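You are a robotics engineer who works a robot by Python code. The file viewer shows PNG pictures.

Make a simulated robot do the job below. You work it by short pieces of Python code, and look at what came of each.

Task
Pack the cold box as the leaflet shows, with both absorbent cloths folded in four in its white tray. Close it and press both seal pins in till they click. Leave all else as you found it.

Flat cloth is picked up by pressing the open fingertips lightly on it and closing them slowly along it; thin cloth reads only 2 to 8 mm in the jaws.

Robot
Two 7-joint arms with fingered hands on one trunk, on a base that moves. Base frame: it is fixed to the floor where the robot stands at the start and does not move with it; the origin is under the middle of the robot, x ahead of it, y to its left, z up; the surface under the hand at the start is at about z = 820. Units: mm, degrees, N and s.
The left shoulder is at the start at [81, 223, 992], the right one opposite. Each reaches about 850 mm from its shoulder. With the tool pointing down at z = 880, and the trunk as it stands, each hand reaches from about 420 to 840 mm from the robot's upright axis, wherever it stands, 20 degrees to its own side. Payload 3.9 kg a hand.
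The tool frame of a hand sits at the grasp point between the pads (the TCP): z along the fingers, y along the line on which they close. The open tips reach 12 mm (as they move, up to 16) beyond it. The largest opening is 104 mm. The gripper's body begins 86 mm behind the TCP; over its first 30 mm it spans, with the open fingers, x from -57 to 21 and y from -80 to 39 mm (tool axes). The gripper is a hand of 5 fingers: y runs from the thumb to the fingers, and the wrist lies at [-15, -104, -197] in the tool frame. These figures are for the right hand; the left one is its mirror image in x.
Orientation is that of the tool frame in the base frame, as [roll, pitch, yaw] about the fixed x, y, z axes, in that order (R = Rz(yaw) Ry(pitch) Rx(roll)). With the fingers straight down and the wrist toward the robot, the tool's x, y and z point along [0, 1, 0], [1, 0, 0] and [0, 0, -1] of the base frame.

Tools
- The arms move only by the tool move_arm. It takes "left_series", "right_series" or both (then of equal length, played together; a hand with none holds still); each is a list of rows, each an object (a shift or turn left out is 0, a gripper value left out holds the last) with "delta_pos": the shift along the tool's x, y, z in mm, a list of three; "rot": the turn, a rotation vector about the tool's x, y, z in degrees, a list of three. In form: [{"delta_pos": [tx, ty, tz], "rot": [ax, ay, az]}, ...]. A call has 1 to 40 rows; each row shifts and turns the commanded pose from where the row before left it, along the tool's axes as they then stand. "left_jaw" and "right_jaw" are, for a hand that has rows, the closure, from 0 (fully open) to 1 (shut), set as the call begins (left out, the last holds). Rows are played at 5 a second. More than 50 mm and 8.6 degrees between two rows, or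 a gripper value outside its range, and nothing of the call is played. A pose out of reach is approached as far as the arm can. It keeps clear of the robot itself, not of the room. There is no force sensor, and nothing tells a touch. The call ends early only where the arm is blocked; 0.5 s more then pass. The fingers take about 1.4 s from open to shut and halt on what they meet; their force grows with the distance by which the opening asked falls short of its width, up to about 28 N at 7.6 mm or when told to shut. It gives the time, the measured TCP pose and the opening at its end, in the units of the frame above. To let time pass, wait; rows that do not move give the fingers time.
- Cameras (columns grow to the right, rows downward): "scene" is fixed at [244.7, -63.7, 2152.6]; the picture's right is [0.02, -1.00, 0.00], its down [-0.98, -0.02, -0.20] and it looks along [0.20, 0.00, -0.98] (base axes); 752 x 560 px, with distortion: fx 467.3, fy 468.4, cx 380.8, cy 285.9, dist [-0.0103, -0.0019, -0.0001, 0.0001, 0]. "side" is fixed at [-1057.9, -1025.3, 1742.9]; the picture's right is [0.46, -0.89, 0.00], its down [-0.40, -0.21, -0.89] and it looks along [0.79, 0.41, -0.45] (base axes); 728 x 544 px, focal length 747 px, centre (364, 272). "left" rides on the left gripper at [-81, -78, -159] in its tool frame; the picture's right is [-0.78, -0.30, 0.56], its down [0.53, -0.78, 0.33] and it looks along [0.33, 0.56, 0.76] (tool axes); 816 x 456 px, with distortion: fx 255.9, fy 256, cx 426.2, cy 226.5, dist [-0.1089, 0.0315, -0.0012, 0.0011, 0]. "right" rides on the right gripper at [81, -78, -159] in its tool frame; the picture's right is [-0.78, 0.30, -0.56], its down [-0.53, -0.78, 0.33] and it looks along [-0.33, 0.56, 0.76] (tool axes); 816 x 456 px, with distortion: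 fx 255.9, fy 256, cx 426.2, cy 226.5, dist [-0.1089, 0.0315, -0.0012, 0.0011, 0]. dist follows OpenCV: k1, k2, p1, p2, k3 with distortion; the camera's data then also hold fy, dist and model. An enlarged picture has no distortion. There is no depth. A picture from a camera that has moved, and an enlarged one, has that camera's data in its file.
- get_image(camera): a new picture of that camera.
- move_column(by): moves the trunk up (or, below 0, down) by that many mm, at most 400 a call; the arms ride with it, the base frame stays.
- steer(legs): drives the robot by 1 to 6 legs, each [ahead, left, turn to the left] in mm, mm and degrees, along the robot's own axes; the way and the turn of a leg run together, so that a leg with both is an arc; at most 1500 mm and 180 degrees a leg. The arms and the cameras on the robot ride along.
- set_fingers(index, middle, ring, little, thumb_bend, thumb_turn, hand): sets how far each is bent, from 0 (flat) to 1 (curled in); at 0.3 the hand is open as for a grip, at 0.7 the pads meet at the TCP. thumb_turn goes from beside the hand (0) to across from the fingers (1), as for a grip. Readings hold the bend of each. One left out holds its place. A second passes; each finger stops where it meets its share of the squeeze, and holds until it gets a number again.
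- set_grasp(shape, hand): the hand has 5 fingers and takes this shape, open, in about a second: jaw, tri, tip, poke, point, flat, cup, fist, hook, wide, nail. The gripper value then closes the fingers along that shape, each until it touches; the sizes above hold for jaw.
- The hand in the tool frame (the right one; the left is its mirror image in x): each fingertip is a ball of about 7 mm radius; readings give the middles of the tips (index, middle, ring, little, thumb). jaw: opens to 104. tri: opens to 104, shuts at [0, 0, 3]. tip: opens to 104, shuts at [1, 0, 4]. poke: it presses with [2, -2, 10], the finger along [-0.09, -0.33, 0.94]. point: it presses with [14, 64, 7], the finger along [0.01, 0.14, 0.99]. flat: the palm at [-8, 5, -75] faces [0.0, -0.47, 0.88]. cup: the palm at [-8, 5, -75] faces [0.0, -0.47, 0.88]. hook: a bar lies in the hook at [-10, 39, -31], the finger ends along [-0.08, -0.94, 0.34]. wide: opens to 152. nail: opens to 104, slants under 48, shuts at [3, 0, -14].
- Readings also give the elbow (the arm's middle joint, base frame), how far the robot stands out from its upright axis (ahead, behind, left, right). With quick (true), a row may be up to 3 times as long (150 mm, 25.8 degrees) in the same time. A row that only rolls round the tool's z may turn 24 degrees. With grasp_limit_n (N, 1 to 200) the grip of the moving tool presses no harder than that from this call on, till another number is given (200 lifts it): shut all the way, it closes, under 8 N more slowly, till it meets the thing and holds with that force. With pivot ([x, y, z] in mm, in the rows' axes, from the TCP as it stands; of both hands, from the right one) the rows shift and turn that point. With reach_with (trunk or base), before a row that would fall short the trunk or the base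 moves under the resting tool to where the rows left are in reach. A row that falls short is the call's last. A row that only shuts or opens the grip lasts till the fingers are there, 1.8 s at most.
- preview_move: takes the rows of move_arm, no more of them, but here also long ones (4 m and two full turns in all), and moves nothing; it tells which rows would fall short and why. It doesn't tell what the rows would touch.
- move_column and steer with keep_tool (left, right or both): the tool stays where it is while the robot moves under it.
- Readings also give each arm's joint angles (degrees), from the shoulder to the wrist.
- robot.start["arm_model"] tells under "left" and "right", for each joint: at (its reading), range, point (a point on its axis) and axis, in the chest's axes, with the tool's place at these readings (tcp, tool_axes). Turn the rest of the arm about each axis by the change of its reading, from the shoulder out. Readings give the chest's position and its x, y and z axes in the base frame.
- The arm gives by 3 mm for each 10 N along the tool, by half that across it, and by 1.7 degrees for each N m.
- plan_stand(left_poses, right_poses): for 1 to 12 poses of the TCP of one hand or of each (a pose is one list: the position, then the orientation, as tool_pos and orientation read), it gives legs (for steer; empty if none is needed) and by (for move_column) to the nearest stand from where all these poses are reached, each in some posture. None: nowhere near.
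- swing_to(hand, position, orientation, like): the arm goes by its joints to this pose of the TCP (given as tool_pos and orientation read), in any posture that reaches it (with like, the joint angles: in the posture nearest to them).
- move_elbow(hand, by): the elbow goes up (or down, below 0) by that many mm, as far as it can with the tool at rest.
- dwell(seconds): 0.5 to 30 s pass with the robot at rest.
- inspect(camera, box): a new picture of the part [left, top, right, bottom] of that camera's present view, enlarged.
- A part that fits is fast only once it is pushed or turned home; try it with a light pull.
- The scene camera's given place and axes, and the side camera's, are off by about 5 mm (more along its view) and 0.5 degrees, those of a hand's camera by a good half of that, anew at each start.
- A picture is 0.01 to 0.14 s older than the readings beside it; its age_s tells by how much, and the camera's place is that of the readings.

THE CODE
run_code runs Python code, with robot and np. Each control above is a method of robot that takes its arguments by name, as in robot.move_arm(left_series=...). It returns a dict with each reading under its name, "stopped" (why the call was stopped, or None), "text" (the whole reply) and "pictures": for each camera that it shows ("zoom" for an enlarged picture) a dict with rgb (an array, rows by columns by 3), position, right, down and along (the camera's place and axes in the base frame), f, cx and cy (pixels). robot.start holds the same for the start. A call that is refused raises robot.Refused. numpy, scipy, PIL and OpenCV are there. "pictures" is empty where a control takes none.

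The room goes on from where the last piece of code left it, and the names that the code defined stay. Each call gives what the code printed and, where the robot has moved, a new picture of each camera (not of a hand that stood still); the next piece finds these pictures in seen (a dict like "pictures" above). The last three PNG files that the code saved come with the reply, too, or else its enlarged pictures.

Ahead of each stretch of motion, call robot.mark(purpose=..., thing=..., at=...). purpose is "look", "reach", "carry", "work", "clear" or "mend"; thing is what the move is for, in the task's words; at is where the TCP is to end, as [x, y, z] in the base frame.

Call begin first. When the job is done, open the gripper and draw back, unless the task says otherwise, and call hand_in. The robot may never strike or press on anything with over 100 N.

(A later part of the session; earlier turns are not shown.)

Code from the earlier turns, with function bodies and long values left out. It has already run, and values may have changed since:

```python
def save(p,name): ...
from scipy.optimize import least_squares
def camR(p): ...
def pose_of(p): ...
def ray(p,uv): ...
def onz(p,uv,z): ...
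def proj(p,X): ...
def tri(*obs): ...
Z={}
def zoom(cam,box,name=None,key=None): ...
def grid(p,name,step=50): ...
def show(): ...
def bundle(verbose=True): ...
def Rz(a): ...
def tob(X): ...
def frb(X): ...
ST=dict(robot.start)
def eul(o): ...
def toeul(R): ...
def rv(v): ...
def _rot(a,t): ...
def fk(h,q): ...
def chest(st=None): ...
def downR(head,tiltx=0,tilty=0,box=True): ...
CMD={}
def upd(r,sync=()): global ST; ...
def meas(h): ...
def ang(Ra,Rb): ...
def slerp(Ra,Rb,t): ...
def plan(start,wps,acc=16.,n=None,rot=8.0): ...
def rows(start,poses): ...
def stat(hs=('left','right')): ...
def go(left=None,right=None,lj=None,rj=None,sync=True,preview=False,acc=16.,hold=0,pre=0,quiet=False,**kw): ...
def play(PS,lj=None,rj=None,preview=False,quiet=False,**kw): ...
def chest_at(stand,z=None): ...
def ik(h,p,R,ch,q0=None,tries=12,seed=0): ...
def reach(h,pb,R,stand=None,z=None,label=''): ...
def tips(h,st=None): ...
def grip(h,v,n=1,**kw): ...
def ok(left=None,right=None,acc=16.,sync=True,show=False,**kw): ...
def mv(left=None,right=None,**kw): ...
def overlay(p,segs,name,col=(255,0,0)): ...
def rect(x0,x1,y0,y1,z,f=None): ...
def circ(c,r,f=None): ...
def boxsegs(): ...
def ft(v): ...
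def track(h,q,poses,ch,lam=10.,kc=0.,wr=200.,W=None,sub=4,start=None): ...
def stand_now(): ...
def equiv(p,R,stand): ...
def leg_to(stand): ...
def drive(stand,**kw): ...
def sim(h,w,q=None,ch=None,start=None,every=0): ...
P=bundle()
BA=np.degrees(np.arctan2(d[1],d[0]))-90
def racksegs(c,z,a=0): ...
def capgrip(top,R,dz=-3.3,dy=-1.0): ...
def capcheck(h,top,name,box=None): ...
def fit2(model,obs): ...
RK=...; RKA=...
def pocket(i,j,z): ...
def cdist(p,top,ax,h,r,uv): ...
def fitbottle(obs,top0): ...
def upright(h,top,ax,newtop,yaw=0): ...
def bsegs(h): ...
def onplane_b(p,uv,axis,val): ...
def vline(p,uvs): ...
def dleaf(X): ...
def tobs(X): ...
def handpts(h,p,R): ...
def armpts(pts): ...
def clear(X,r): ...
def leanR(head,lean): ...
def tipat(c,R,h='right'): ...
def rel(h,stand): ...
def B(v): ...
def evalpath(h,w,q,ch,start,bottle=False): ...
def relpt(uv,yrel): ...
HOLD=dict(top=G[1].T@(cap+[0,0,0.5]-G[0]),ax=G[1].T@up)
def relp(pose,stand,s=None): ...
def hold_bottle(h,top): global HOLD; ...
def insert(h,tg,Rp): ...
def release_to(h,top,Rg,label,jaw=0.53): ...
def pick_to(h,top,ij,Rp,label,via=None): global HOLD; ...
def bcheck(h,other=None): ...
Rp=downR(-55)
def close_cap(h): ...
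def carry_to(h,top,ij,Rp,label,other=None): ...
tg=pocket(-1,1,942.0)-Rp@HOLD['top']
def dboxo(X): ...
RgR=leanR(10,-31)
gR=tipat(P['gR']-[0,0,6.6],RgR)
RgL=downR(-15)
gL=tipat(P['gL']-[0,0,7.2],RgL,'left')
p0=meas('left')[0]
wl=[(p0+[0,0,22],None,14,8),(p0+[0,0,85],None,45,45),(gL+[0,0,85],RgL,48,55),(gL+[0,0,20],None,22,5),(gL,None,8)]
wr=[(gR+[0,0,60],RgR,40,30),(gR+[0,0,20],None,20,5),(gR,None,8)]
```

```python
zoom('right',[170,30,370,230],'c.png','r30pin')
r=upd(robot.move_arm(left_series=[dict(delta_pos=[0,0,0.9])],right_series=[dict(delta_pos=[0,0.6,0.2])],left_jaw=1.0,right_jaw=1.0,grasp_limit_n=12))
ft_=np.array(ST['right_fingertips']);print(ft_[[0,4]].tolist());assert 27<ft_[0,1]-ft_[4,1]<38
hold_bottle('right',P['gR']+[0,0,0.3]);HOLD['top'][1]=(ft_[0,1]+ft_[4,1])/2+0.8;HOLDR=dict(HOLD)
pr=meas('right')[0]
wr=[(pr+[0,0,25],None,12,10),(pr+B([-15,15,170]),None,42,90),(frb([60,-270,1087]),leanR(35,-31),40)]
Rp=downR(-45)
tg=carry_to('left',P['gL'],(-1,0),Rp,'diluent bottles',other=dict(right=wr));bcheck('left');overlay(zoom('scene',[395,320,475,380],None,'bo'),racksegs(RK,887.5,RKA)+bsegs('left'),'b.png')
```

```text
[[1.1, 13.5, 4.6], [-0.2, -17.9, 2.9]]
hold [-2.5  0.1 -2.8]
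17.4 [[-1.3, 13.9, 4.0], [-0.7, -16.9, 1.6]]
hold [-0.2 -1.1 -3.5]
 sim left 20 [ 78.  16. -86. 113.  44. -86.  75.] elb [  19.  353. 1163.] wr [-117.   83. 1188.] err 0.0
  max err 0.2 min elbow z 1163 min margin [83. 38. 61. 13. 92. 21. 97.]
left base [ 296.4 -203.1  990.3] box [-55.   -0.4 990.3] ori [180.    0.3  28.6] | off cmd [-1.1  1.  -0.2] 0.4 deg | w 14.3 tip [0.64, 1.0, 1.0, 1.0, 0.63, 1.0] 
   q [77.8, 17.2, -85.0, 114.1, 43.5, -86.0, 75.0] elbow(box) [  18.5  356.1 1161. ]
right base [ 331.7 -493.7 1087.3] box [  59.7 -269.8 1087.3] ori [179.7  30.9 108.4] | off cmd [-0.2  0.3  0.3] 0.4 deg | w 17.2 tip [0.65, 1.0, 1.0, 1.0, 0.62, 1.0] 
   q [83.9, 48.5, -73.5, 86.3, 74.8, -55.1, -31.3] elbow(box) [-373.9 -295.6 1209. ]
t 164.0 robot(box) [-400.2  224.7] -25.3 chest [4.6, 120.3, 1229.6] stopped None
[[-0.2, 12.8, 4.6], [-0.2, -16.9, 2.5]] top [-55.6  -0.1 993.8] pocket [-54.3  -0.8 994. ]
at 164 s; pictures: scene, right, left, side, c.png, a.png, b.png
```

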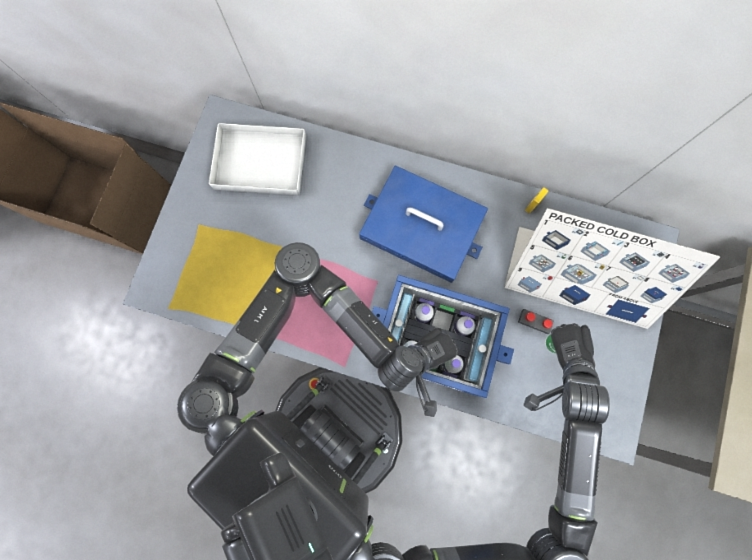

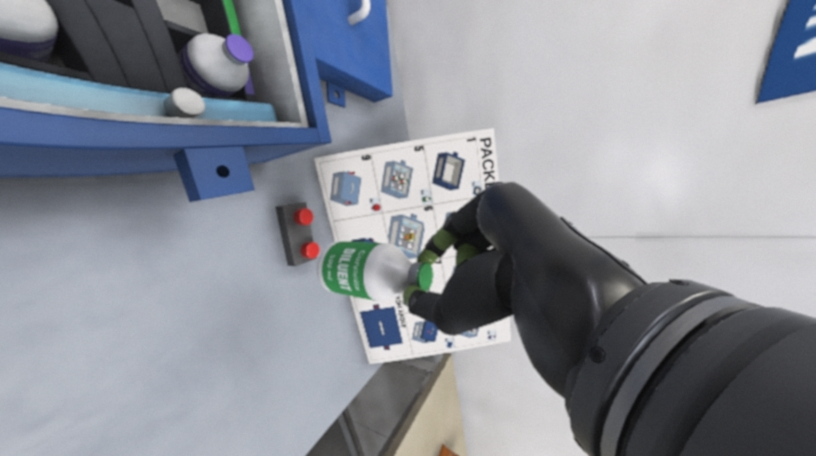

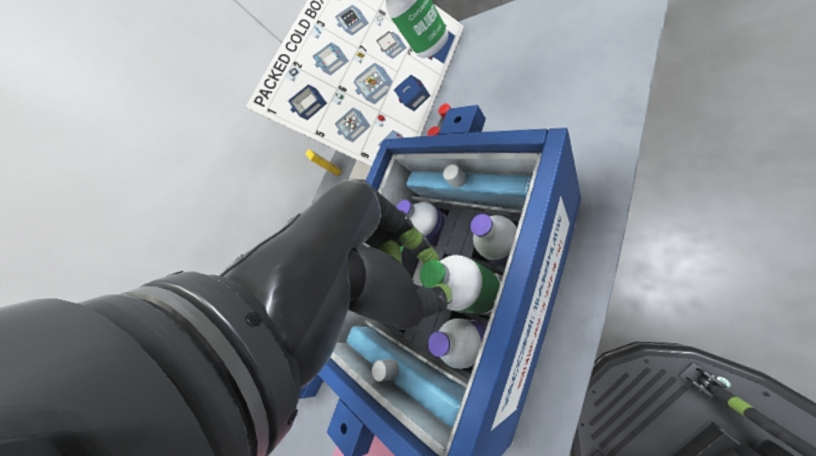

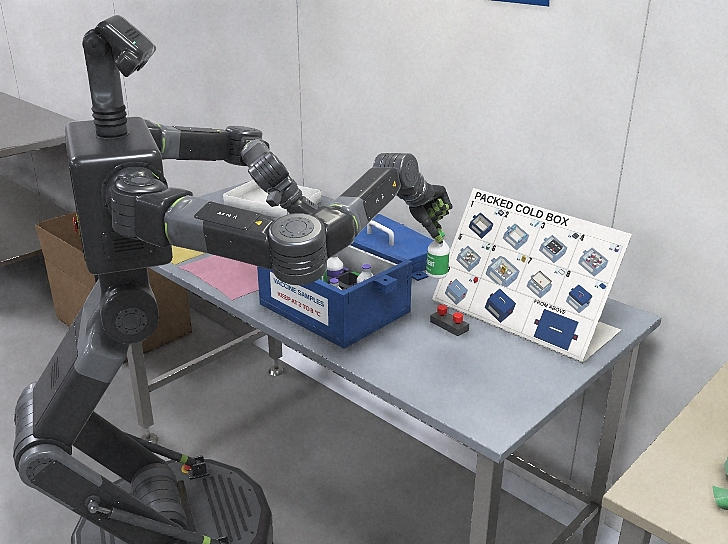

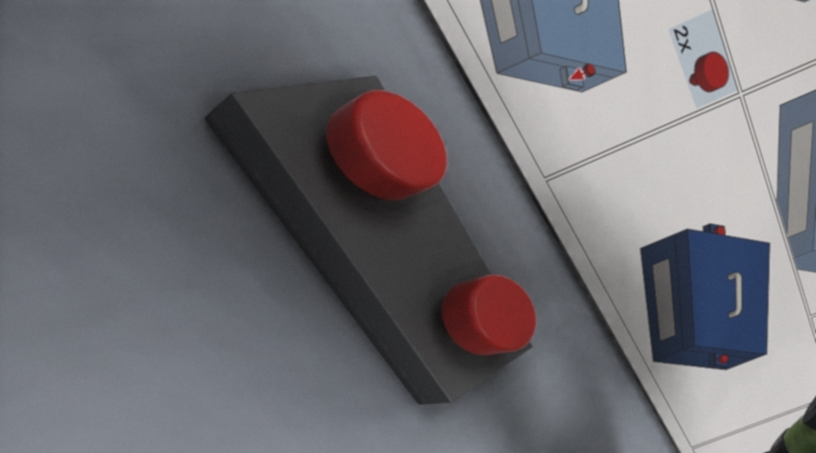

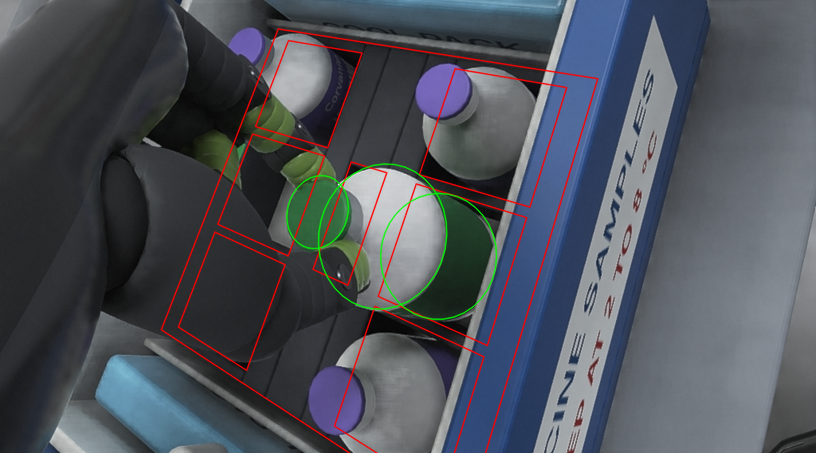

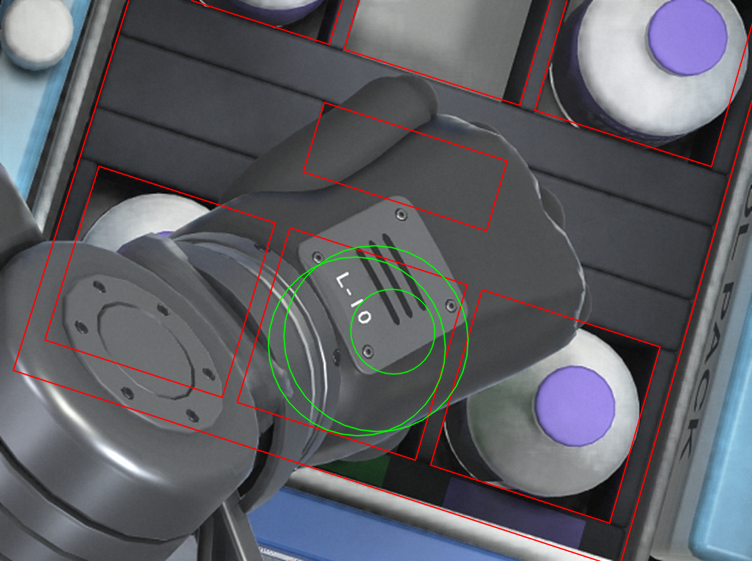

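```python
HOLD['top']=HOLD['top']+[0,-0.6,0]
tg=pocket(-1,0,942.0)-Rp@HOLD['top']
insert('left',tg,Rp);bcheck('left')
# logger pose from the scene and the earlier right-hand picture
def logger_pts(v):
    x,y,a,L,T,H=v;f=lambda u,w,z: frb(Rz(a)@np.array([u,w,z])+[x,y,0]);return f,L/2,T/2,H
def lres(v):
    f,l,t,H=logger_pts(v);o=[]
    for k,X,uv in [('sLog',f(-l,t,H),(277,256)),('sLog',f(-l,-t,H),(321,287)),('sLog',f(l,-t,H),(407,178)),('sLog',f(l,t,H),(364,147)),('sLog',f(-l,t,822),(199,349)),('sLog',f(-l,-t,822),(240,377)),
        ('rLog',f(-l,-t,822),(243,174)),('rLog',f(l,-t,822),(252,358)),('rLog',f(-l,-t,H),(546,128)),('rLog',f(l,-t,H),(552,329)),('rLog',f(l,t,H),(572,324))]:
        o+=list(proj(Z[k],X)[0]-uv)
    return np.array(o)
fl=least_squares(lres,[465,-166,-22,48,17,908]);print(fl.x,fl.fun.round())
```

```text
left base [ 298.4 -204.9  939.4] box [-52.5  -1.6 939.4] ori [179.9  -0.2  29.1] | off cmd [ 0.6 -0.2  0.9] 0.3 deg | w 14.3 tip [0.64, 1.0, 1.0, 1.0, 0.63, 1.0] 
   q [73.5, 17.1, -89.9, 111.6, 36.9, -81.8, 76.6] elbow(box) [  12.6  358.6 1136. ]
t 165.6 robot(box) [-400.1  224.7] -25.3 chest [4.5, 120.3, 1229.7] stopped None
[[-0.8, 12.7, 4.3], [8.7, -2.3, -57.7], [25.3, -4.2, -67.1], [36.8, -6.9, -70.3], [-0.2, -16.9, 2.5]]
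top [-53.6  -0.9 942.9]
[ 467.3 -168.1  -20.6   49.6   16.7  907.9] [ 2.  0.  1. -1. -0. -6.  1. -5.  0. -2. -1. -2. -6. -2. -4. -4. -1. -2.  0. -4. -4.  2.]
at 166 s; pictures: scene, left, side, a.png
```

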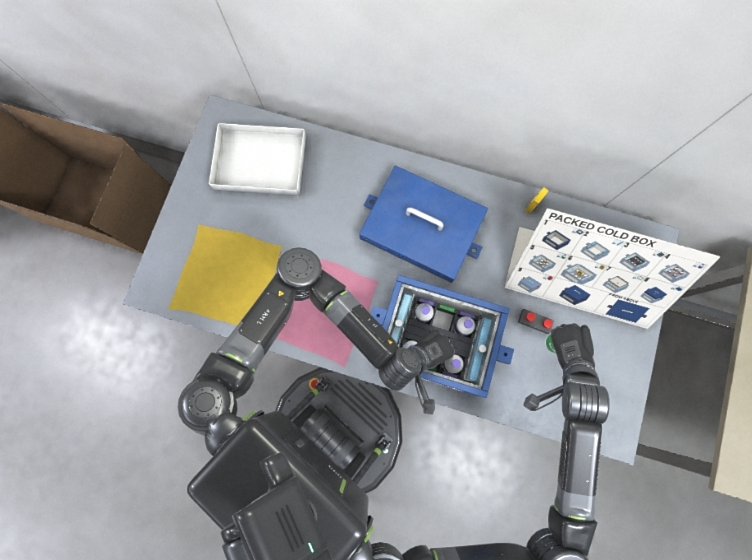

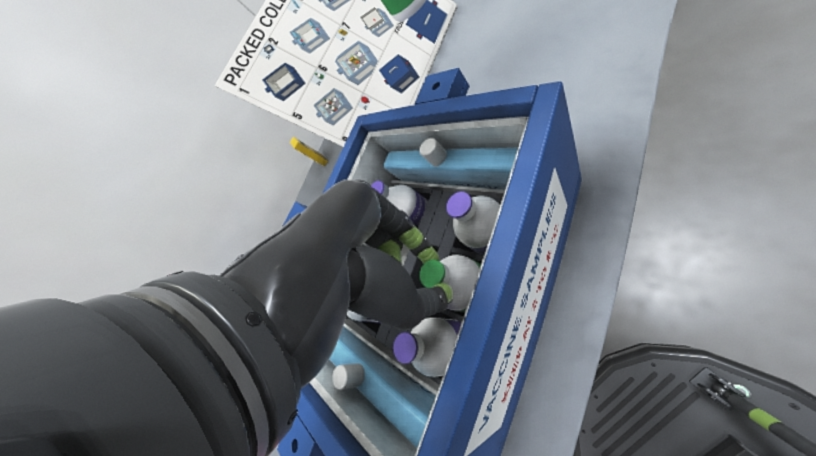

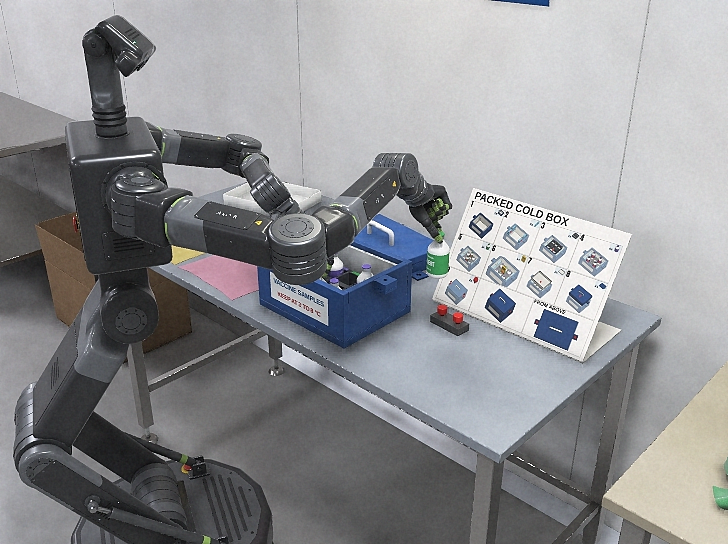

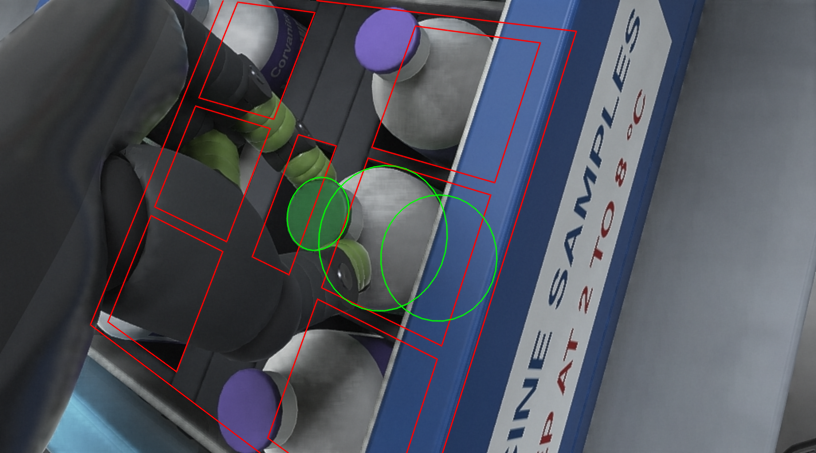

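```python
LG=fl.x;RgLog=leanR(LG[2]-90,30);gLog=tipat(frb([LG[0],LG[1],LG[5]-9.5]),RgLog,'left')
print('hand clearance',round(clear(*handpts('left',gLog,RgLog))),'wrist',tob(gLog+RgLog@[15,-104,-197]).round())
def slot(z): return frb([RK[0],RK[1],z])
for S4 in[(-320,0,-35),(-300,0,-30),(-330,-20,-45),(-290,-40,-25),(-300,-80,-20)]:
    ch=chest_at(S4);print(S4,'shoulder',tob(ch[0]+ch[1]@[38,225,0]).round())
    preL=(frb([330,20,1010]),leanR(-90,25))
    pp,RR=equiv(*preL,S4);print('  pre now at',tob(pp).round())
    p0=meas('left')[0]
    q,e=evalpath('left',[(p0+[0,0,85],None,45,45),(pp,RR,48)],ST['left_joint angles'],chest(),meas('left'))
    q,e=evalpath('left',[(gLog+B([0,50,45]),RgLog,40,40),(gLog+[0,0,28],None,20,8),(gLog,None,10)],q,ch,preL)
    Rq=leanR(-180+RKA,30);tq=tipat(slot(920),Rq,'left')
    q2,e2=evalpath('left',[(gLog+[0,0,25],None,12,10),(gLog+B([-10,90,70]),None,40,50),(frb([220,30,1065]),leanR(-140,30),48,100),(tq+[0,0,145],Rq,48,25),(tq,None,20)],q,ch,e)
```

```text
hand clearance 73 wrist [ 422.  -40. 1080.]
(-320, 0, -35) shoulder [-183.  178. 1230.]
  pre now at [ 237.  354. 1010.]
   n 15 hand 279 arm 386 bottle 0 err 0.2 margins [88. 40. 58. 22. 73. 29. 96.] minElbZ 1140 end q [ 81.  75. -85.  97.  91. -43. -43.]
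   n 12 hand 62 arm 77 bottle 0 err 79.5 margins [89. 39. 62.  1. 46. 57. 55.] minElbZ 1123 end q [ 66.  35. -70.  48. 110. -44. -95.]
   n 24 hand 60 arm 91 bottle 0 err 34.9 margins [91. 40. 72.  0. 34. 41. 51.] minElbZ 1152 end q [  52.   74.  -75.  125.  115.  -61. -121.]
(-300, 0, -30) shoulder [-179.  190. 1230.]
  pre now at [ 226.  297. 1010.]
   n 14 hand 279 arm 389 bottle 0 err 0.2 margins [87. 40. 58. 25. 76. 29. 96.] minElbZ 1140 end q [ 82.  68. -85.  98.  88. -44. -40.]
   n 12 hand 62 arm 23 bottle 0 err 281.0 margins [88. 16. 61.  0. 45. 52. 33.] minElbZ 1150 end q [  82.   -7.  -62.    2.  119.  -63. -139.]
   n 24 hand 60 arm 92 bottle 0 err 30.8 margins [91. 34. 71.  0. 36. 41. 53.] minElbZ 1149 end q [  55.   67.  -76.  125.  112.  -63. -117.]
(-330, -20, -45) shoulder [-164.  132. 1230.]
  pre now at [ 208.  485. 1010.]
   n 17 hand 279 arm 430 bottle 0 err 0.2 margins [88. 40. 58. 14. 68. 28. 96.] minElbZ 1140 end q [ 80.  93. -86. 102.  96. -40. -48.]
   n 12 hand 62 arm 83 bottle 0 err 0.2 margins [91. 56. 60. 16. 37. 62. 57.] minElbZ 1149 end q [  72.   36.  -76.   18.  127.  -53. -115.]
   n 24 hand 60 arm 84 bottle 0 err 0.2 margins [92. 45. 54.  8. 28. 43. 41.] minElbZ 1153 end q [  63.   92.  -93.  131.  122.  -53. -131.]
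(-290, -40, -25) shoulder [-186.  160. 1230.]
  pre now at [ 220.  282. 1010.]
   n 14 hand 279 arm 386 bottle 0 err 0.2 margins [87. 40. 58. 25. 72. 29. 96.] minElbZ 1140 end q [ 82.  67. -85.  97.  92. -44. -47.]
   n 12 hand 62 arm 17 bottle 0 err 109.5 margins [89. 24. 62.  0. 45. 54. 45.] minElbZ 1123 end q [ 68.  26. -73.  44. 111. -46. -99.]
   n 24 hand 60 arm 76 bottle 0 err 32.6 margins [91. 32. 70.  5. 33. 38. 50.] minElbZ 1142 end q [  55.   68.  -77.  125.  114.  -66. -122.]
(-300, -80, -20) shoulder [-213.  128. 1230.]
  pre now at [ 236.  266. 1010.]
   n 14 hand 279 arm 361 bottle 0 err 0.2 margins [87. 40. 58. 26. 65. 29. 96.] minElbZ 1140 end q [ 81.  63. -82.  90.  99. -47. -57.]
   n 12 hand 62 arm 23 bottle 0 err 345.6 margins [85.  7. 64.  0. 39. 43. 25.] minElbZ 1145 end q [  73.   14.  -72.   16.  118.  -56. -118.]
   n 24 hand 60 arm 47 bottle 0 err 155.2 margins [87. 23. 68.  0. 31. 32. 38.] minElbZ 1159 end q [  58.   68.  -79.  121.  117.  -71. -129.]
at 166 s; pictures: none, as the robot has not moved
```

```python
LN=34;RgLog=leanR(LG[2]-90,LN);gLog=tipat(frb([LG[0],LG[1],LG[5]-9.5]),RgLog,'left')
preL=(frb([330,10,1000]),leanR(-95,30))
Rq=leanR(-180+RKA,LN);tq=tipat(slot(920),Rq,'left')
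wLin=[(gLog+B([0,50,45]),RgLog,40,40),(gLog+[0,0,28],None,20,8)]
wLout=[(gLog+[0,0,25],None,12,10),(gLog+B([-10,90,70]),None,40,50),(frb([220,20,1065]),leanR(-140,LN),48,100),(tq+[0,0,140],Rq,48,25),(tq+[0,0,50],None,20)]
for S4 in[(-312,-38,-45),(-322,-28,-45),(-302,-48,-45),(-300,-50,-38),(-325,-20,-52)]:
    ch=chest_at(S4);print(S4,'shoulder',tob(ch[0]+ch[1]@[38,225,0]).round())
    pp,RR=equiv(*preL,S4);print('  pre now at',tob(pp).round())
    q,e=evalpath('left',[(p0+[0,0,85],None,45,45),(pp,RR,48)],ST['left_joint angles'],chest(),meas('left'))
    q,e=evalpath('left',wLin+[(gLog,None,10)],q,ch,preL)
    q2,e2=evalpath('left',wLout+[(tq,None,20)],q,ch,e)
X,r_=handpts('left',tq,Rq);print('hand over box',np.c_[X,r_].round())
```

```text
(-312, -38, -45) shoulder [-146.  114. 1230.]
  pre now at [ 188.  487. 1000.]
   n 17 hand 279 arm 448 bottle 0 err 0.1 margins [88. 40. 57. 12. 68. 28. 96.] minElbZ 1140 end q [ 80.  97. -90. 107.  96. -34. -55.]
   n 12 hand 58 arm 83 bottle 0 err 0.1 margins [91. 51. 56. 37. 36. 74. 65.] minElbZ 1153 end q [  69.   51.  -82.   45.  128.  -40. -107.]
   n 23 hand 57 arm 83 bottle 0 err 0.2 margins [90. 38. 46.  3. 26. 45. 33.] minElbZ 1158 end q [  67.   98. -101.  134.  123.  -49. -139.]
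(-322, -28, -45) shoulder [-156.  124. 1230.]
  pre now at [ 201.  481. 1000.]
   n 17 hand 279 arm 446 bottle 0 err 0.2 margins [88. 40. 58. 13. 68. 28. 96.] minElbZ 1140 end q [ 80.  95. -89. 105.  96. -34. -55.]
   n 12 hand 58 arm 83 bottle 0 err 0.1 margins [91. 54. 57. 36. 36. 72. 62.] minElbZ 1149 end q [  70.   46.  -80.   38.  128.  -43. -110.]
   n 23 hand 57 arm 83 bottle 0 err 0.2 margins [91. 41. 48.  6. 26. 46. 33.] minElbZ 1153 end q [  65.   96.  -99.  132.  124.  -50. -139.]
(-302, -48, -45) shoulder [-136.  104. 1230.]
  pre now at [ 175.  493. 1000.]
   n 17 hand 279 arm 448 bottle 0 err 0.1 margins [88. 40. 57. 10. 67. 28. 96.] minElbZ 1140 end q [ 79. 100. -90. 110.  97. -33. -55.]
   n 12 hand 58 arm 83 bottle 0 err 0.1 margins [91. 49. 56. 35. 36. 75. 67.] minElbZ 1158 end q [  69.   54.  -84.   51.  128.  -37. -105.]
   n 23 hand 57 arm 83 bottle 0 err 0.2 margins [89. 35. 43.  1. 26. 45. 32.] minElbZ 1163 end q [  68.  100. -104.  136.  122.  -49. -140.]
(-300, -50, -38) shoulder [-153.  121. 1230.]
  pre now at [ 201.  422. 1000.]
   n 16 hand 279 arm 435 bottle 0 err 0.2 margins [88. 40. 58. 16. 69. 28. 96.] minElbZ 1140 end q [ 81.  88. -89. 106.  95. -36. -54.]
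   n 12 hand 58 arm 83 bottle 0 err 0.1 margins [90. 60. 57. 38. 40. 71. 64.] minElbZ 1144 end q [  70.   41.  -79.   40.  124.  -43. -108.]
   n 23 hand 57 arm 83 bottle 0 err 0.2 margins [93. 47. 53.  5. 27. 45. 35.] minElbZ 1149 end q [  62.   90.  -94.  132.  122.  -52. -137.]
(-325, -20, -52) shoulder [-141.  110. 1230.]
  pre now at [ 171.  546. 1000.]
   n 18 hand 279 arm 448 bottle 0 err 0.1 margins [88. 40. 57.  8. 66. 27. 96.] minElbZ 1140 end q [ 79. 105. -90. 108.  98. -32. -55.]
   n 12 hand 58 arm 83 bottle 0 err 0.1 margins [91. 44. 54. 36. 29. 76. 64.] minElbZ 1165 end q [  69.   59.  -87.   48.  135.  -37. -108.]
   n 23 hand 57 arm 83 bottle 0 err 0.2 margins [87. 30. 38.  3. 26. 45. 31.] minElbZ 1169 end q [  73.  105. -109.  135.  124.  -48. -141.]
hand over box [[ -35.   -1.  919.    8.]
 [ -43.   28.  953.   12.]
 [ -23.   55.  983.   15.]
 [ -14.   10. 1019.   15.]
 [ -34.   10.  959.   12.]
 [ -27.  -15.  982.   12.]
 [  32.   -2.  921.    8.]
 [  38.   14.  944.   12.]
 [  44.   36.  971.   18.]
 [  47.   57.  999.   22.]
 [  14.   46. 1019.   40.]
 [  59.   64. 1046.   43.]
 [ 103.   97. 1095.   55.]
 [  78.  155. 1010.   28.]
 [  85.  126. 1040.   16.]]
at 166 s; pictures: none, as the robot has not moved
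```

```python
S4=(-305,-45,-40);pp,RR=equiv(*preL,S4)
def mv2(left,right,dl=0,dr=0,lj=None,rj=None,acc=12,sync=True,minclear=25,**kw):
    "both hands, each at its own pace, with start delays in rows"
    if sync:
        for h in('left','right'):CMD[h]=meas(h)
    L=[CMD['left']]*dl+(plan(CMD['left'],left,acc) if left else [CMD['left']]);R_=[CMD['right']]*dr+(plan(CMD['right'],right,acc) if right else [CMD['right']]);n=max(len(L),len(R_))
    L+=[L[-1]]*(n-len(L));R_+=[R_[-1]]*(n-len(R_))
    d=min((np.linalg.norm(a[0][:,None]-b[0][None],axis=2)-a[1][:,None]-b[1][None]).min() for a,b in[(handpts('left',*x),handpts('right',*y)) for x,y in zip(L,R_)])
    print('rows',n,'hand-hand clearance %.0f'%d);assert d>minclear
    k=int(np.ceil(n/40));t=robot.preview_move(left_series=rows(CMD['left'],L[::-1][::k][::-1]),right_series=rows(CMD['right'],R_[::-1][::k][::-1]))['text']
    assert 'every row is in reach' in t,t
    return play(dict(left=L,right=R_),lj,rj,**kw)
p0=meas('left')[0]
robot.mark(purpose='clear',thing='diluent bottle',at=pp.round().tolist())
grip('left',0.62)
HOLD=HOLDR;Rp=leanR(70,-31);tg=pocket(1,0,942.0)-Rp@HOLD['top']
robot.mark(purpose='carry',thing='second diluent bottle',at=tg.round().tolist())
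r=mv2([(p0+[0,0,22],None,14,8),(p0+[0,0,85],None,45,45),(pp,RR,48)],[(tg+[0,0,148],Rp,45,25),(tg+[0,0,52],None,22)],dr=7,lj=0.6)
print(np.array(r['right_fingertips'])[[0,4]].tolist(),'top',tob(meas('right')[0]+meas('right')[1]@HOLD['top']),'pocket',tob(pocket(1,0,994)))
bcheck('right');overlay(zoom('scene',[410,285,490,345],None,'bo'),racksegs(RK,887.5,RKA)+bsegs('right'),'b.png');overlay(zoom('side',[310,225,400,292],None,'bo'),racksegs(RK,887.5,RKA)+bsegs('right'),'c.png')
```

```text
left w 38.1 [0.54, 0.93, 0.96, 0.96, 0.55, 1.0] [[0.0, 27.6, 4.6], [8.9, -4.4, -47.9], [25.2, -8.7, -56.4], [36.6, -8.2, -61.9], [-0.1, -28.2, 2.7]] pos [298.5, -204.3, 938.3] None t 167.3
rows 20 hand-hand clearance 148
left base [ 663.7  147.3 1000.6] box [ 200.5  438.2 1000.6] ori [-179.8  -29.8   -6.4] | off cmd [ 0.1 -1.3  0.6] 0.3 deg | w 38.9 tip [0.53, 0.93, 0.95, 0.96, 0.55, 1.0] 
   q [76.8, 90.3, -85.1, 106.1, 94.3, -35.8, -53.2] elbow(box) [-141.2  706.5 1227. ]
right base [ 397.4 -233.   989.9] box [ 50.4  -1.1 989.9] ori [-179.9   31.3  144.2] | off cmd [-0.8 -0.3 -0.4] 0.4 deg | w 16.7 tip [0.63, 1.0, 1.0, 1.0, 0.62, 1.0] 
   q [74.6, 34.5, -80.5, 102.4, 71.2, -46.4, -37.2] elbow(box) [-310.6 -255.4 1155. ]
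t 172.7 robot(box) [-400.1  224.7] -25.3 chest [5.7, 123.6, 1229.2] stopped None
[[-0.1, 14.5, 4.0], [0.6, -16.8, 1.6]] top [ 50.5  -2.6 993.6] pocket [ 51.3  -2.1 994. ]
at 173 s; pictures: scene, right, left, side, a.png, b.png, c.png
```

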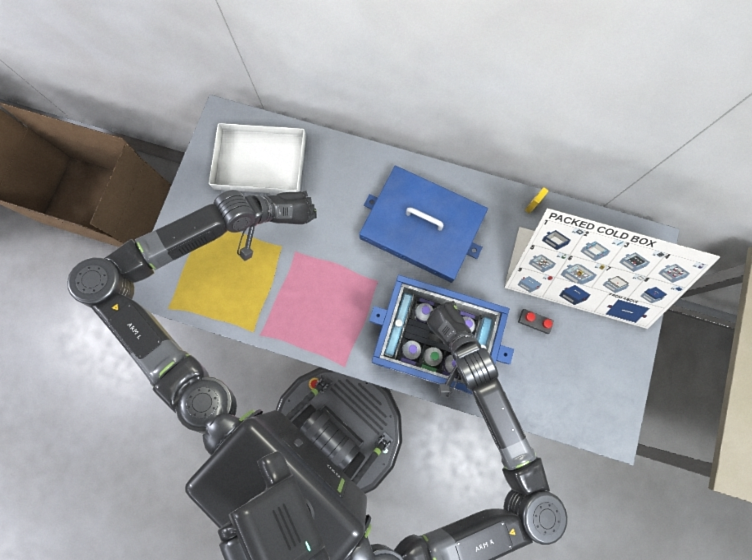

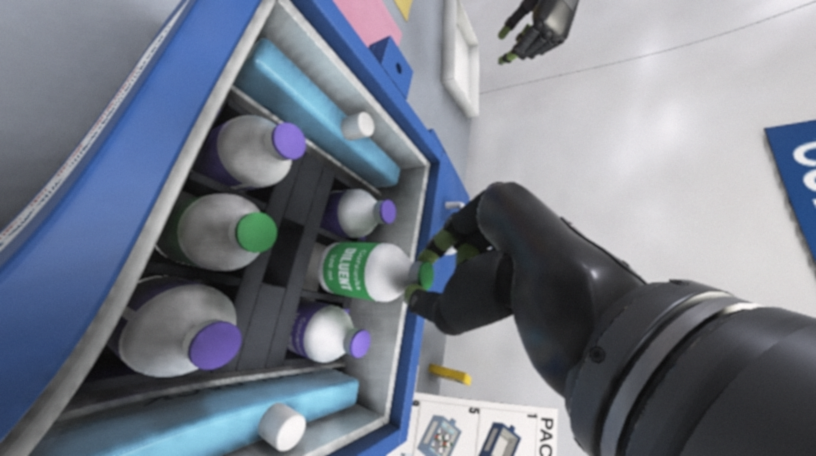

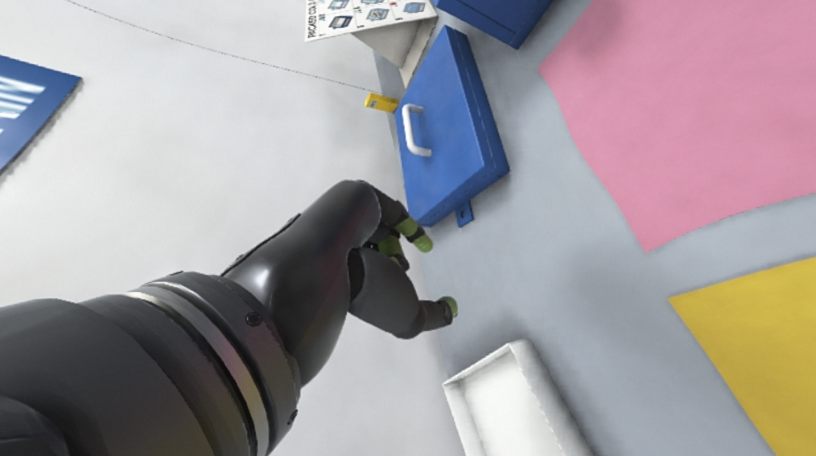

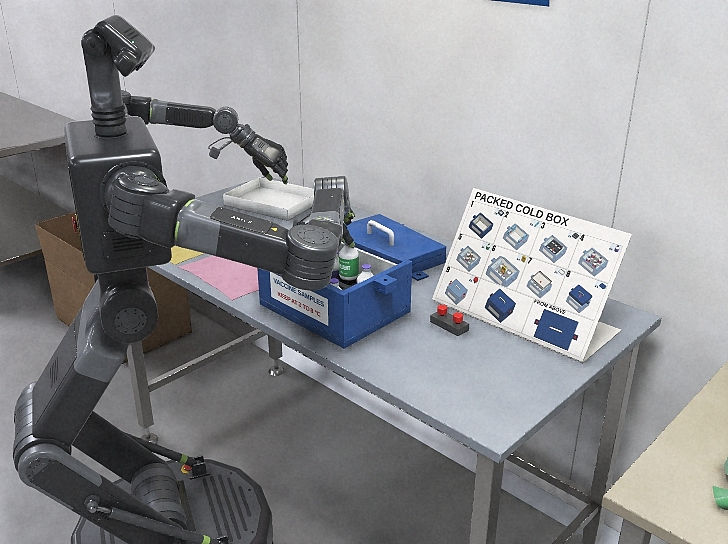

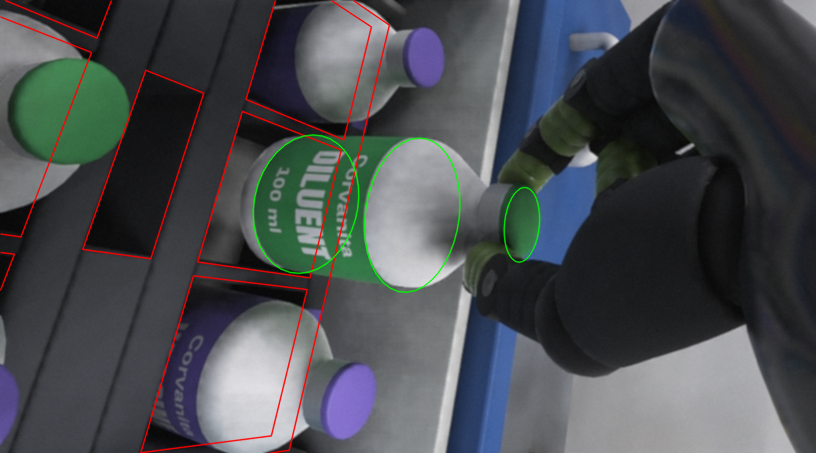

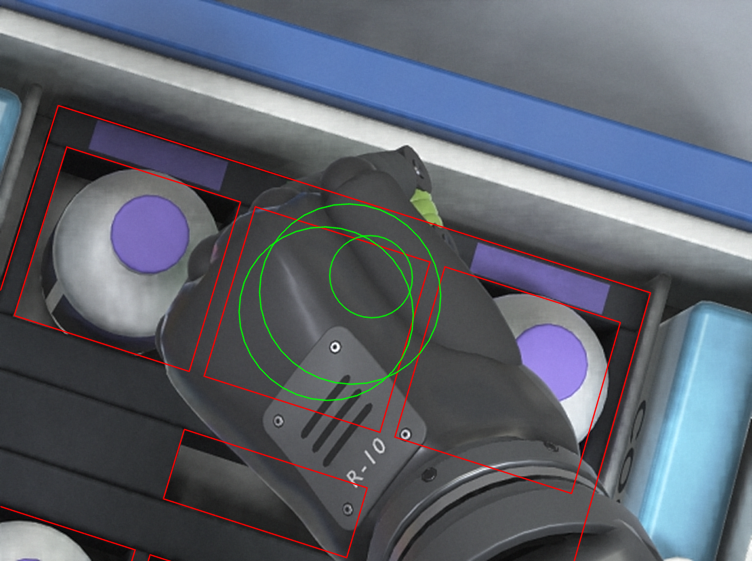

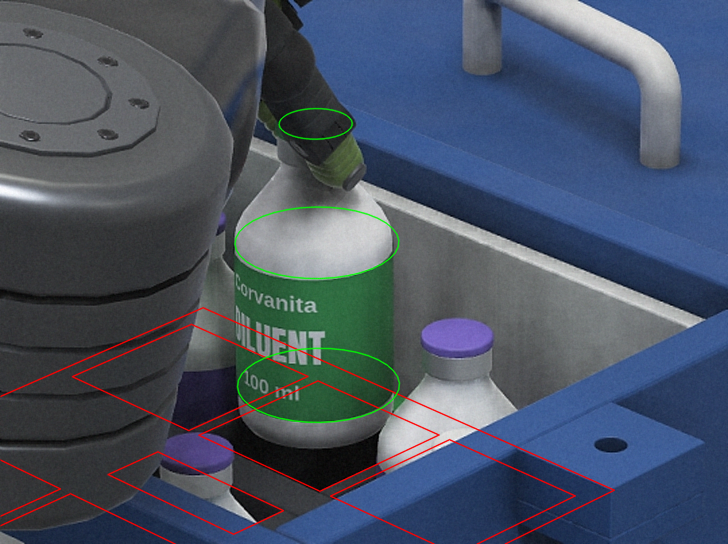

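```python
HOLD['top']=HOLD['top']+[0.3,0.5,0]
tg=pocket(1,0,942.0)-Rp@HOLD['top']
insert('right',tg,Rp);bcheck('right')
```

```text
right base [ 398.2 -232.6  938.9] box [ 51.   -0.5 938.9] ori [179.7  31.  143.9] | off cmd [0.  0.6 0.4] 0.3 deg | w 16.5 tip [0.63, 1.0, 1.0, 1.0, 0.62, 1.0] 
   q [69.2, 33.7, -82.2, 99.4, 67.8, -41.7, -39.1] elbow(box) [-314.5 -249.2 1129. ]
t 174.3 robot(box) [-400.1  224.7] -25.3 chest [5.7, 123.8, 1229.2] stopped None
[[-0.1, 14.5, 4.0], [-8.1, -3.1, -59.1], [-24.2, -4.2, -65.8], [-37.1, -4.6, -70.6], [0.0, -17.3, 2.1]]
top [ 51.1  -1.5 942.4]
at 174 s; pictures: scene, right, side, a.png
```

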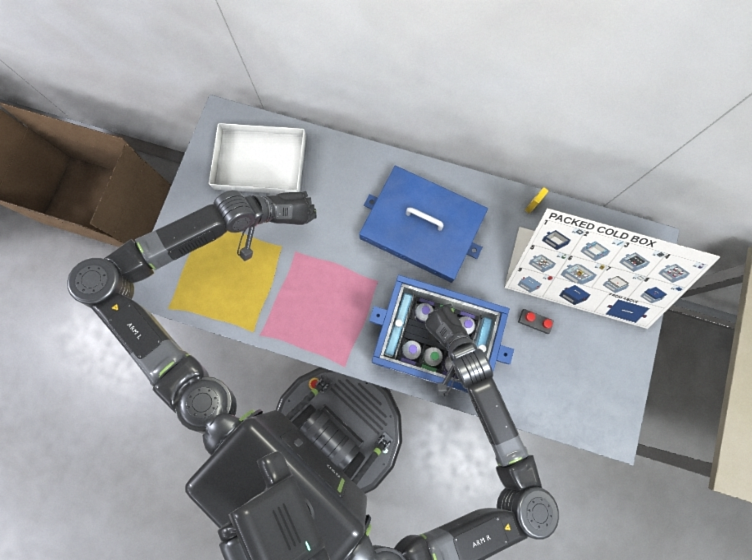

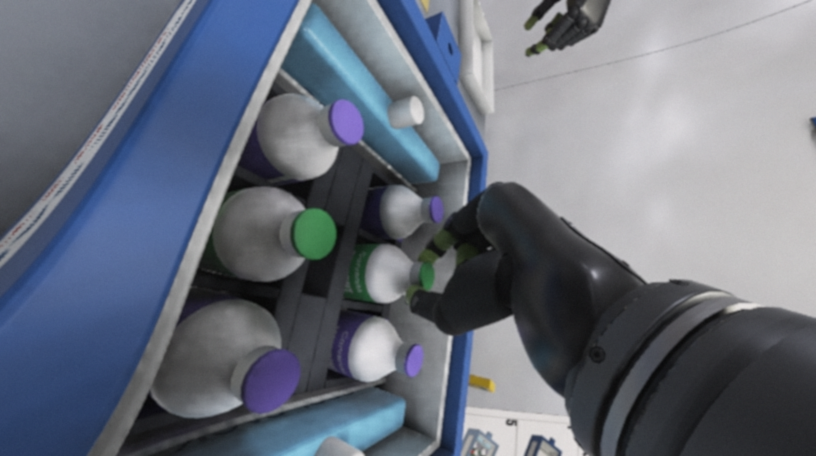

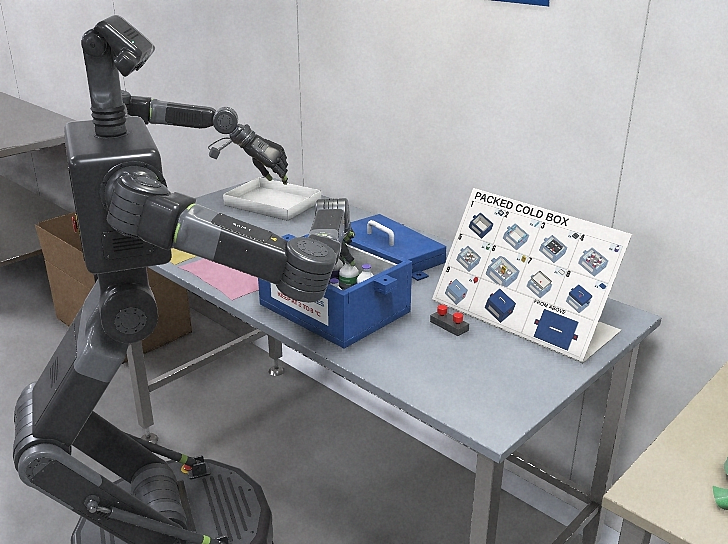

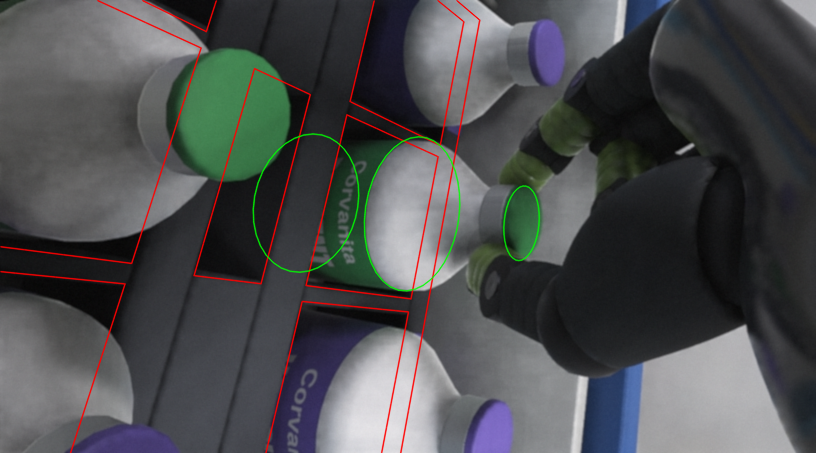

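```python
p0=meas('right')[0];s=stand_now()
park=frb([s[0],s[1],0])+Rz(s[2]+BA)@[470,-200,1040]
robot.mark(purpose='clear',thing='second diluent bottle',at=park.round().tolist())
grip('right',0.64)
r=mv(right=[(p0+[0,0,22],None,14,8),(p0+[0,0,95],None,40,45),(park,downR(s[2]+15),48)])
robot.mark(purpose='reach',thing='temperature logger',at=gLog.round().tolist())
r=drive(S4)
def logsegs(v=None):
    f,l,t,H=logger_pts(LG if v is None else v);g=lambda w:f(*w);return [rect(-l,l,-t,t,H,g),rect(-l,l,-t,t,822,g)]
p=dict(robot.get_image(camera='left')['pictures']['left'],name='left');u=proj(p,frb([LG[0],LG[1],870]))[0]
overlay(zoom('left',[u[0]-60,u[1]-50,u[0]+60,u[1]+50],None,'l40'),logsegs(),'a.png')
q,e=evalpath('left',wLin+[(gLog,None,10)],ST['left_joint angles'],chest(),meas('left'));evalpath('left',wLout+[(tq,None,20)],q,chest(),e);
overlay(zoom('scene',[380,275,500,395],None,'s30'),racksegs(RK,887.5,RKA),'b.png')
```

```text
right w 36.7 [0.55, 0.93, 0.96, 0.96, 0.55, 1.0] [[0.5, 26.1, 3.8], [-8.8, -3.9, -47.0], [-24.9, -5.7, -55.8], [-36.7, -8.3, -61.6], [0.7, -26.3, 3.7]] pos [398.0, -232.6, 938.6] None t 176.1
right base [ 246.8 -351.6 1040.7] box [ -61.3 -156.9 1040.7] ori [-179.6    0.2   63.4] | off cmd [-0.9  0.1  0.7] 0.5 deg | w 36.7 tip [0.55, 0.93, 0.95, 0.96, 0.55, 1.0] 
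   q [74.1, 56.2, -68.0, 118.1, 59.7, -75.4, 45.9] elbow(box) [-420.9 -306.  1181. ]
t 179.7 robot(box) [-400.2  224.7] -25.3 chest [4.8, 123.5, 1229.4] stopped None
leg [226.2, -176.3, -14.7]
{}
left base [ 667.1 -306.4 1000.7] box [ 329.8    3.3 1000.7] ori [180.  -29.9 -21.3] | off cmd [0. 0. 0.] 0.0 deg | w 38.9 tip [0.53, 0.93, 0.95, 0.96, 0.55, 1.0] 
   q [76.7, 90.3, -85.2, 106.0, 94.8, -35.5, -53.7] elbow(box) [  69.2  349.9 1227. ]
right base [ 136.9 -681.6 1040.7] box [ -75.2 -504.4 1040.7] ori [-179.7    0.3   48.6] | off cmd [0. 0. 0.] 0.0 deg | w 36.7 tip [0.55, 0.93, 0.95, 0.96, 0.55, 1.0] 
   q [74.1, 56.1, -68.1, 118.1, 59.6, -75.4, 45.8] elbow(box) [-461. -556. 1181.]
t 182.4 robot(box) [-308.4  -50.9] -39.7 chest [24.6, -160.1, 1229.4] stopped None
   n 12 hand 58 arm 83 bottle 0 err 0.2 margins [93. 58. 62. 39. 42. 70. 64.] minElbZ 1142 end q [  69.   43.  -77.   41.  122.  -44. -108.]
   n 23 hand 57 arm 83 bottle 0 err 0.2 margins [95. 44. 55.  5. 25. 45. 33.] minElbZ 1146 end q [  61.   93.  -92.  132.  123.  -52. -139.]
at 182 s; pictures: scene, right, left, side, a.png, b.png
```

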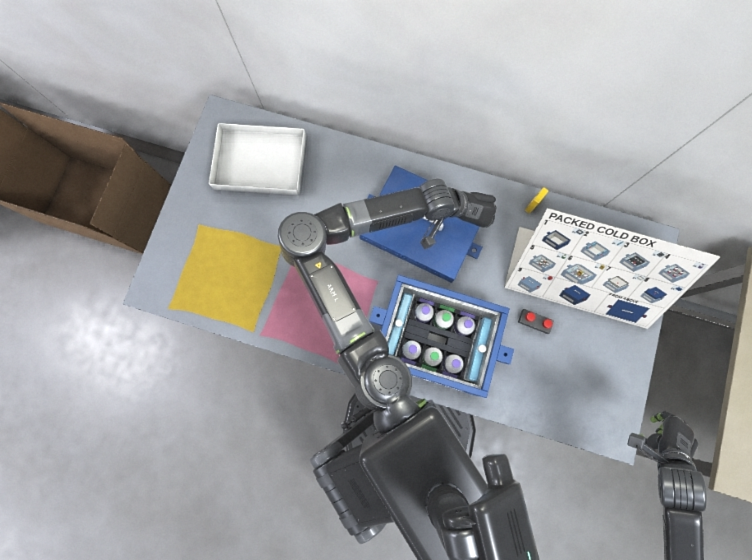

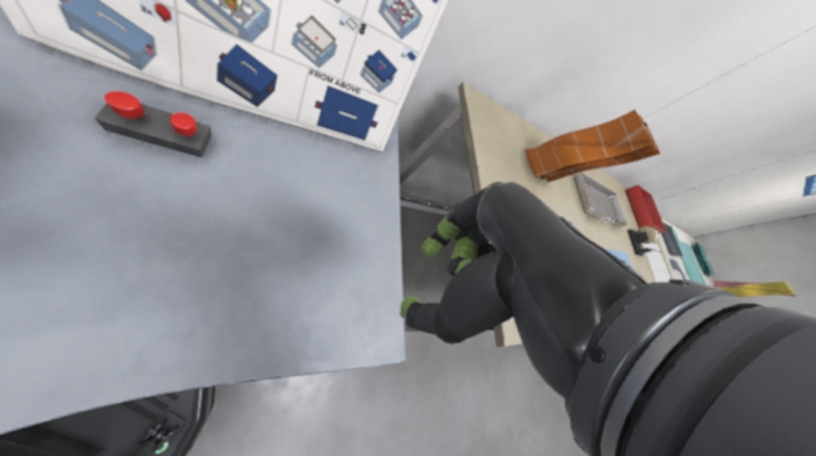

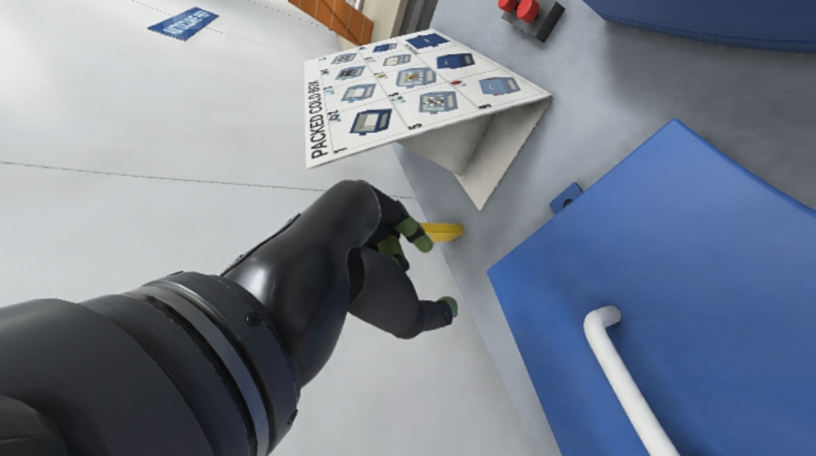

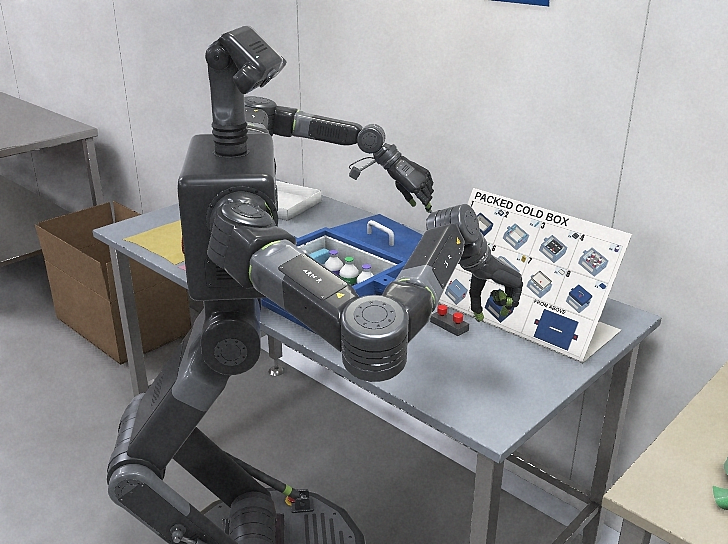

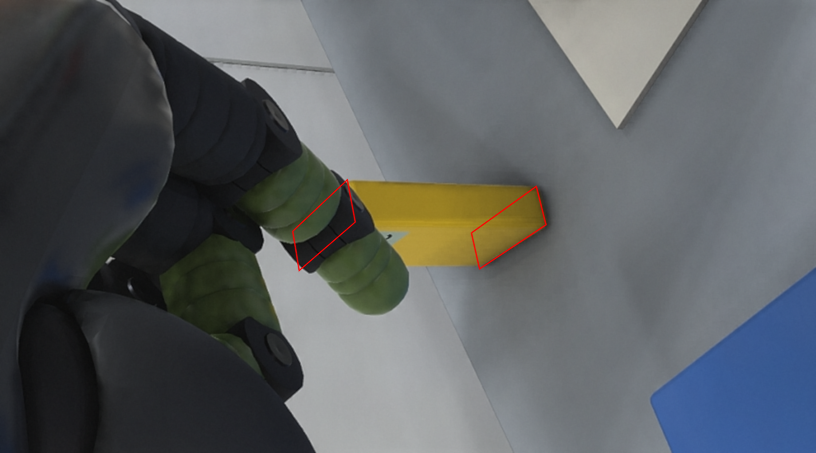

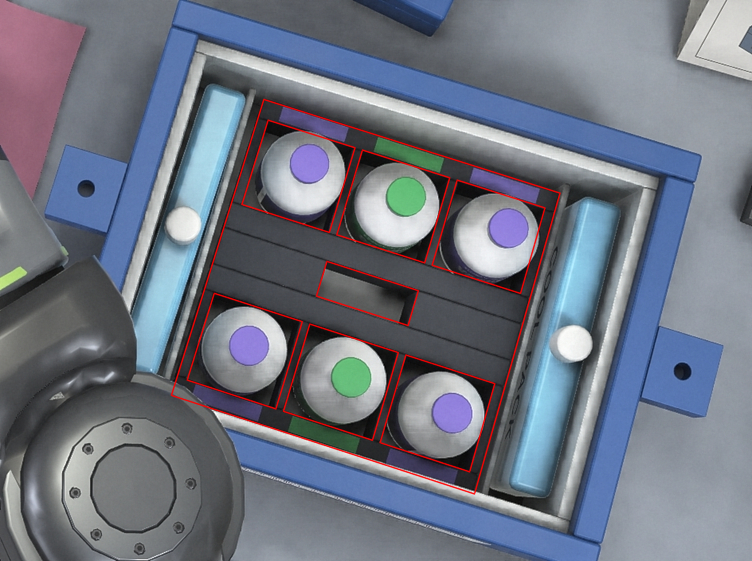

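```python
r=mv(left=wLin+[(gLog,None,10)],acc=12)
overlay(zoom('left',[370,190,560,360],None,'l41'),logsegs()+[([t],(0,255,0)) for t in tips('left')[[0,4]]],'a.png')
```

```text
left base [ 751.2 -508.4  901.4] box [ 466.8 -167.4  901.4] ori [180.  -34.2 -36.8] | off cmd [ 1.1  0.1 -0.2] 0.2 deg | w 38.9 tip [0.53, 0.93, 0.95, 0.96, 0.55, 1.0] 
   q [68.5, 43.9, -74.7, 41.4, 121.0, -44.0, -107.7] elbow(box) [ 160.4  124.4 1141. ]
t 185.9 robot(box) [-308.4  -50.8] -39.7 chest [25.0, -161.7, 1229.6] stopped None
at 186 s; pictures: scene, left, side, a.png
```

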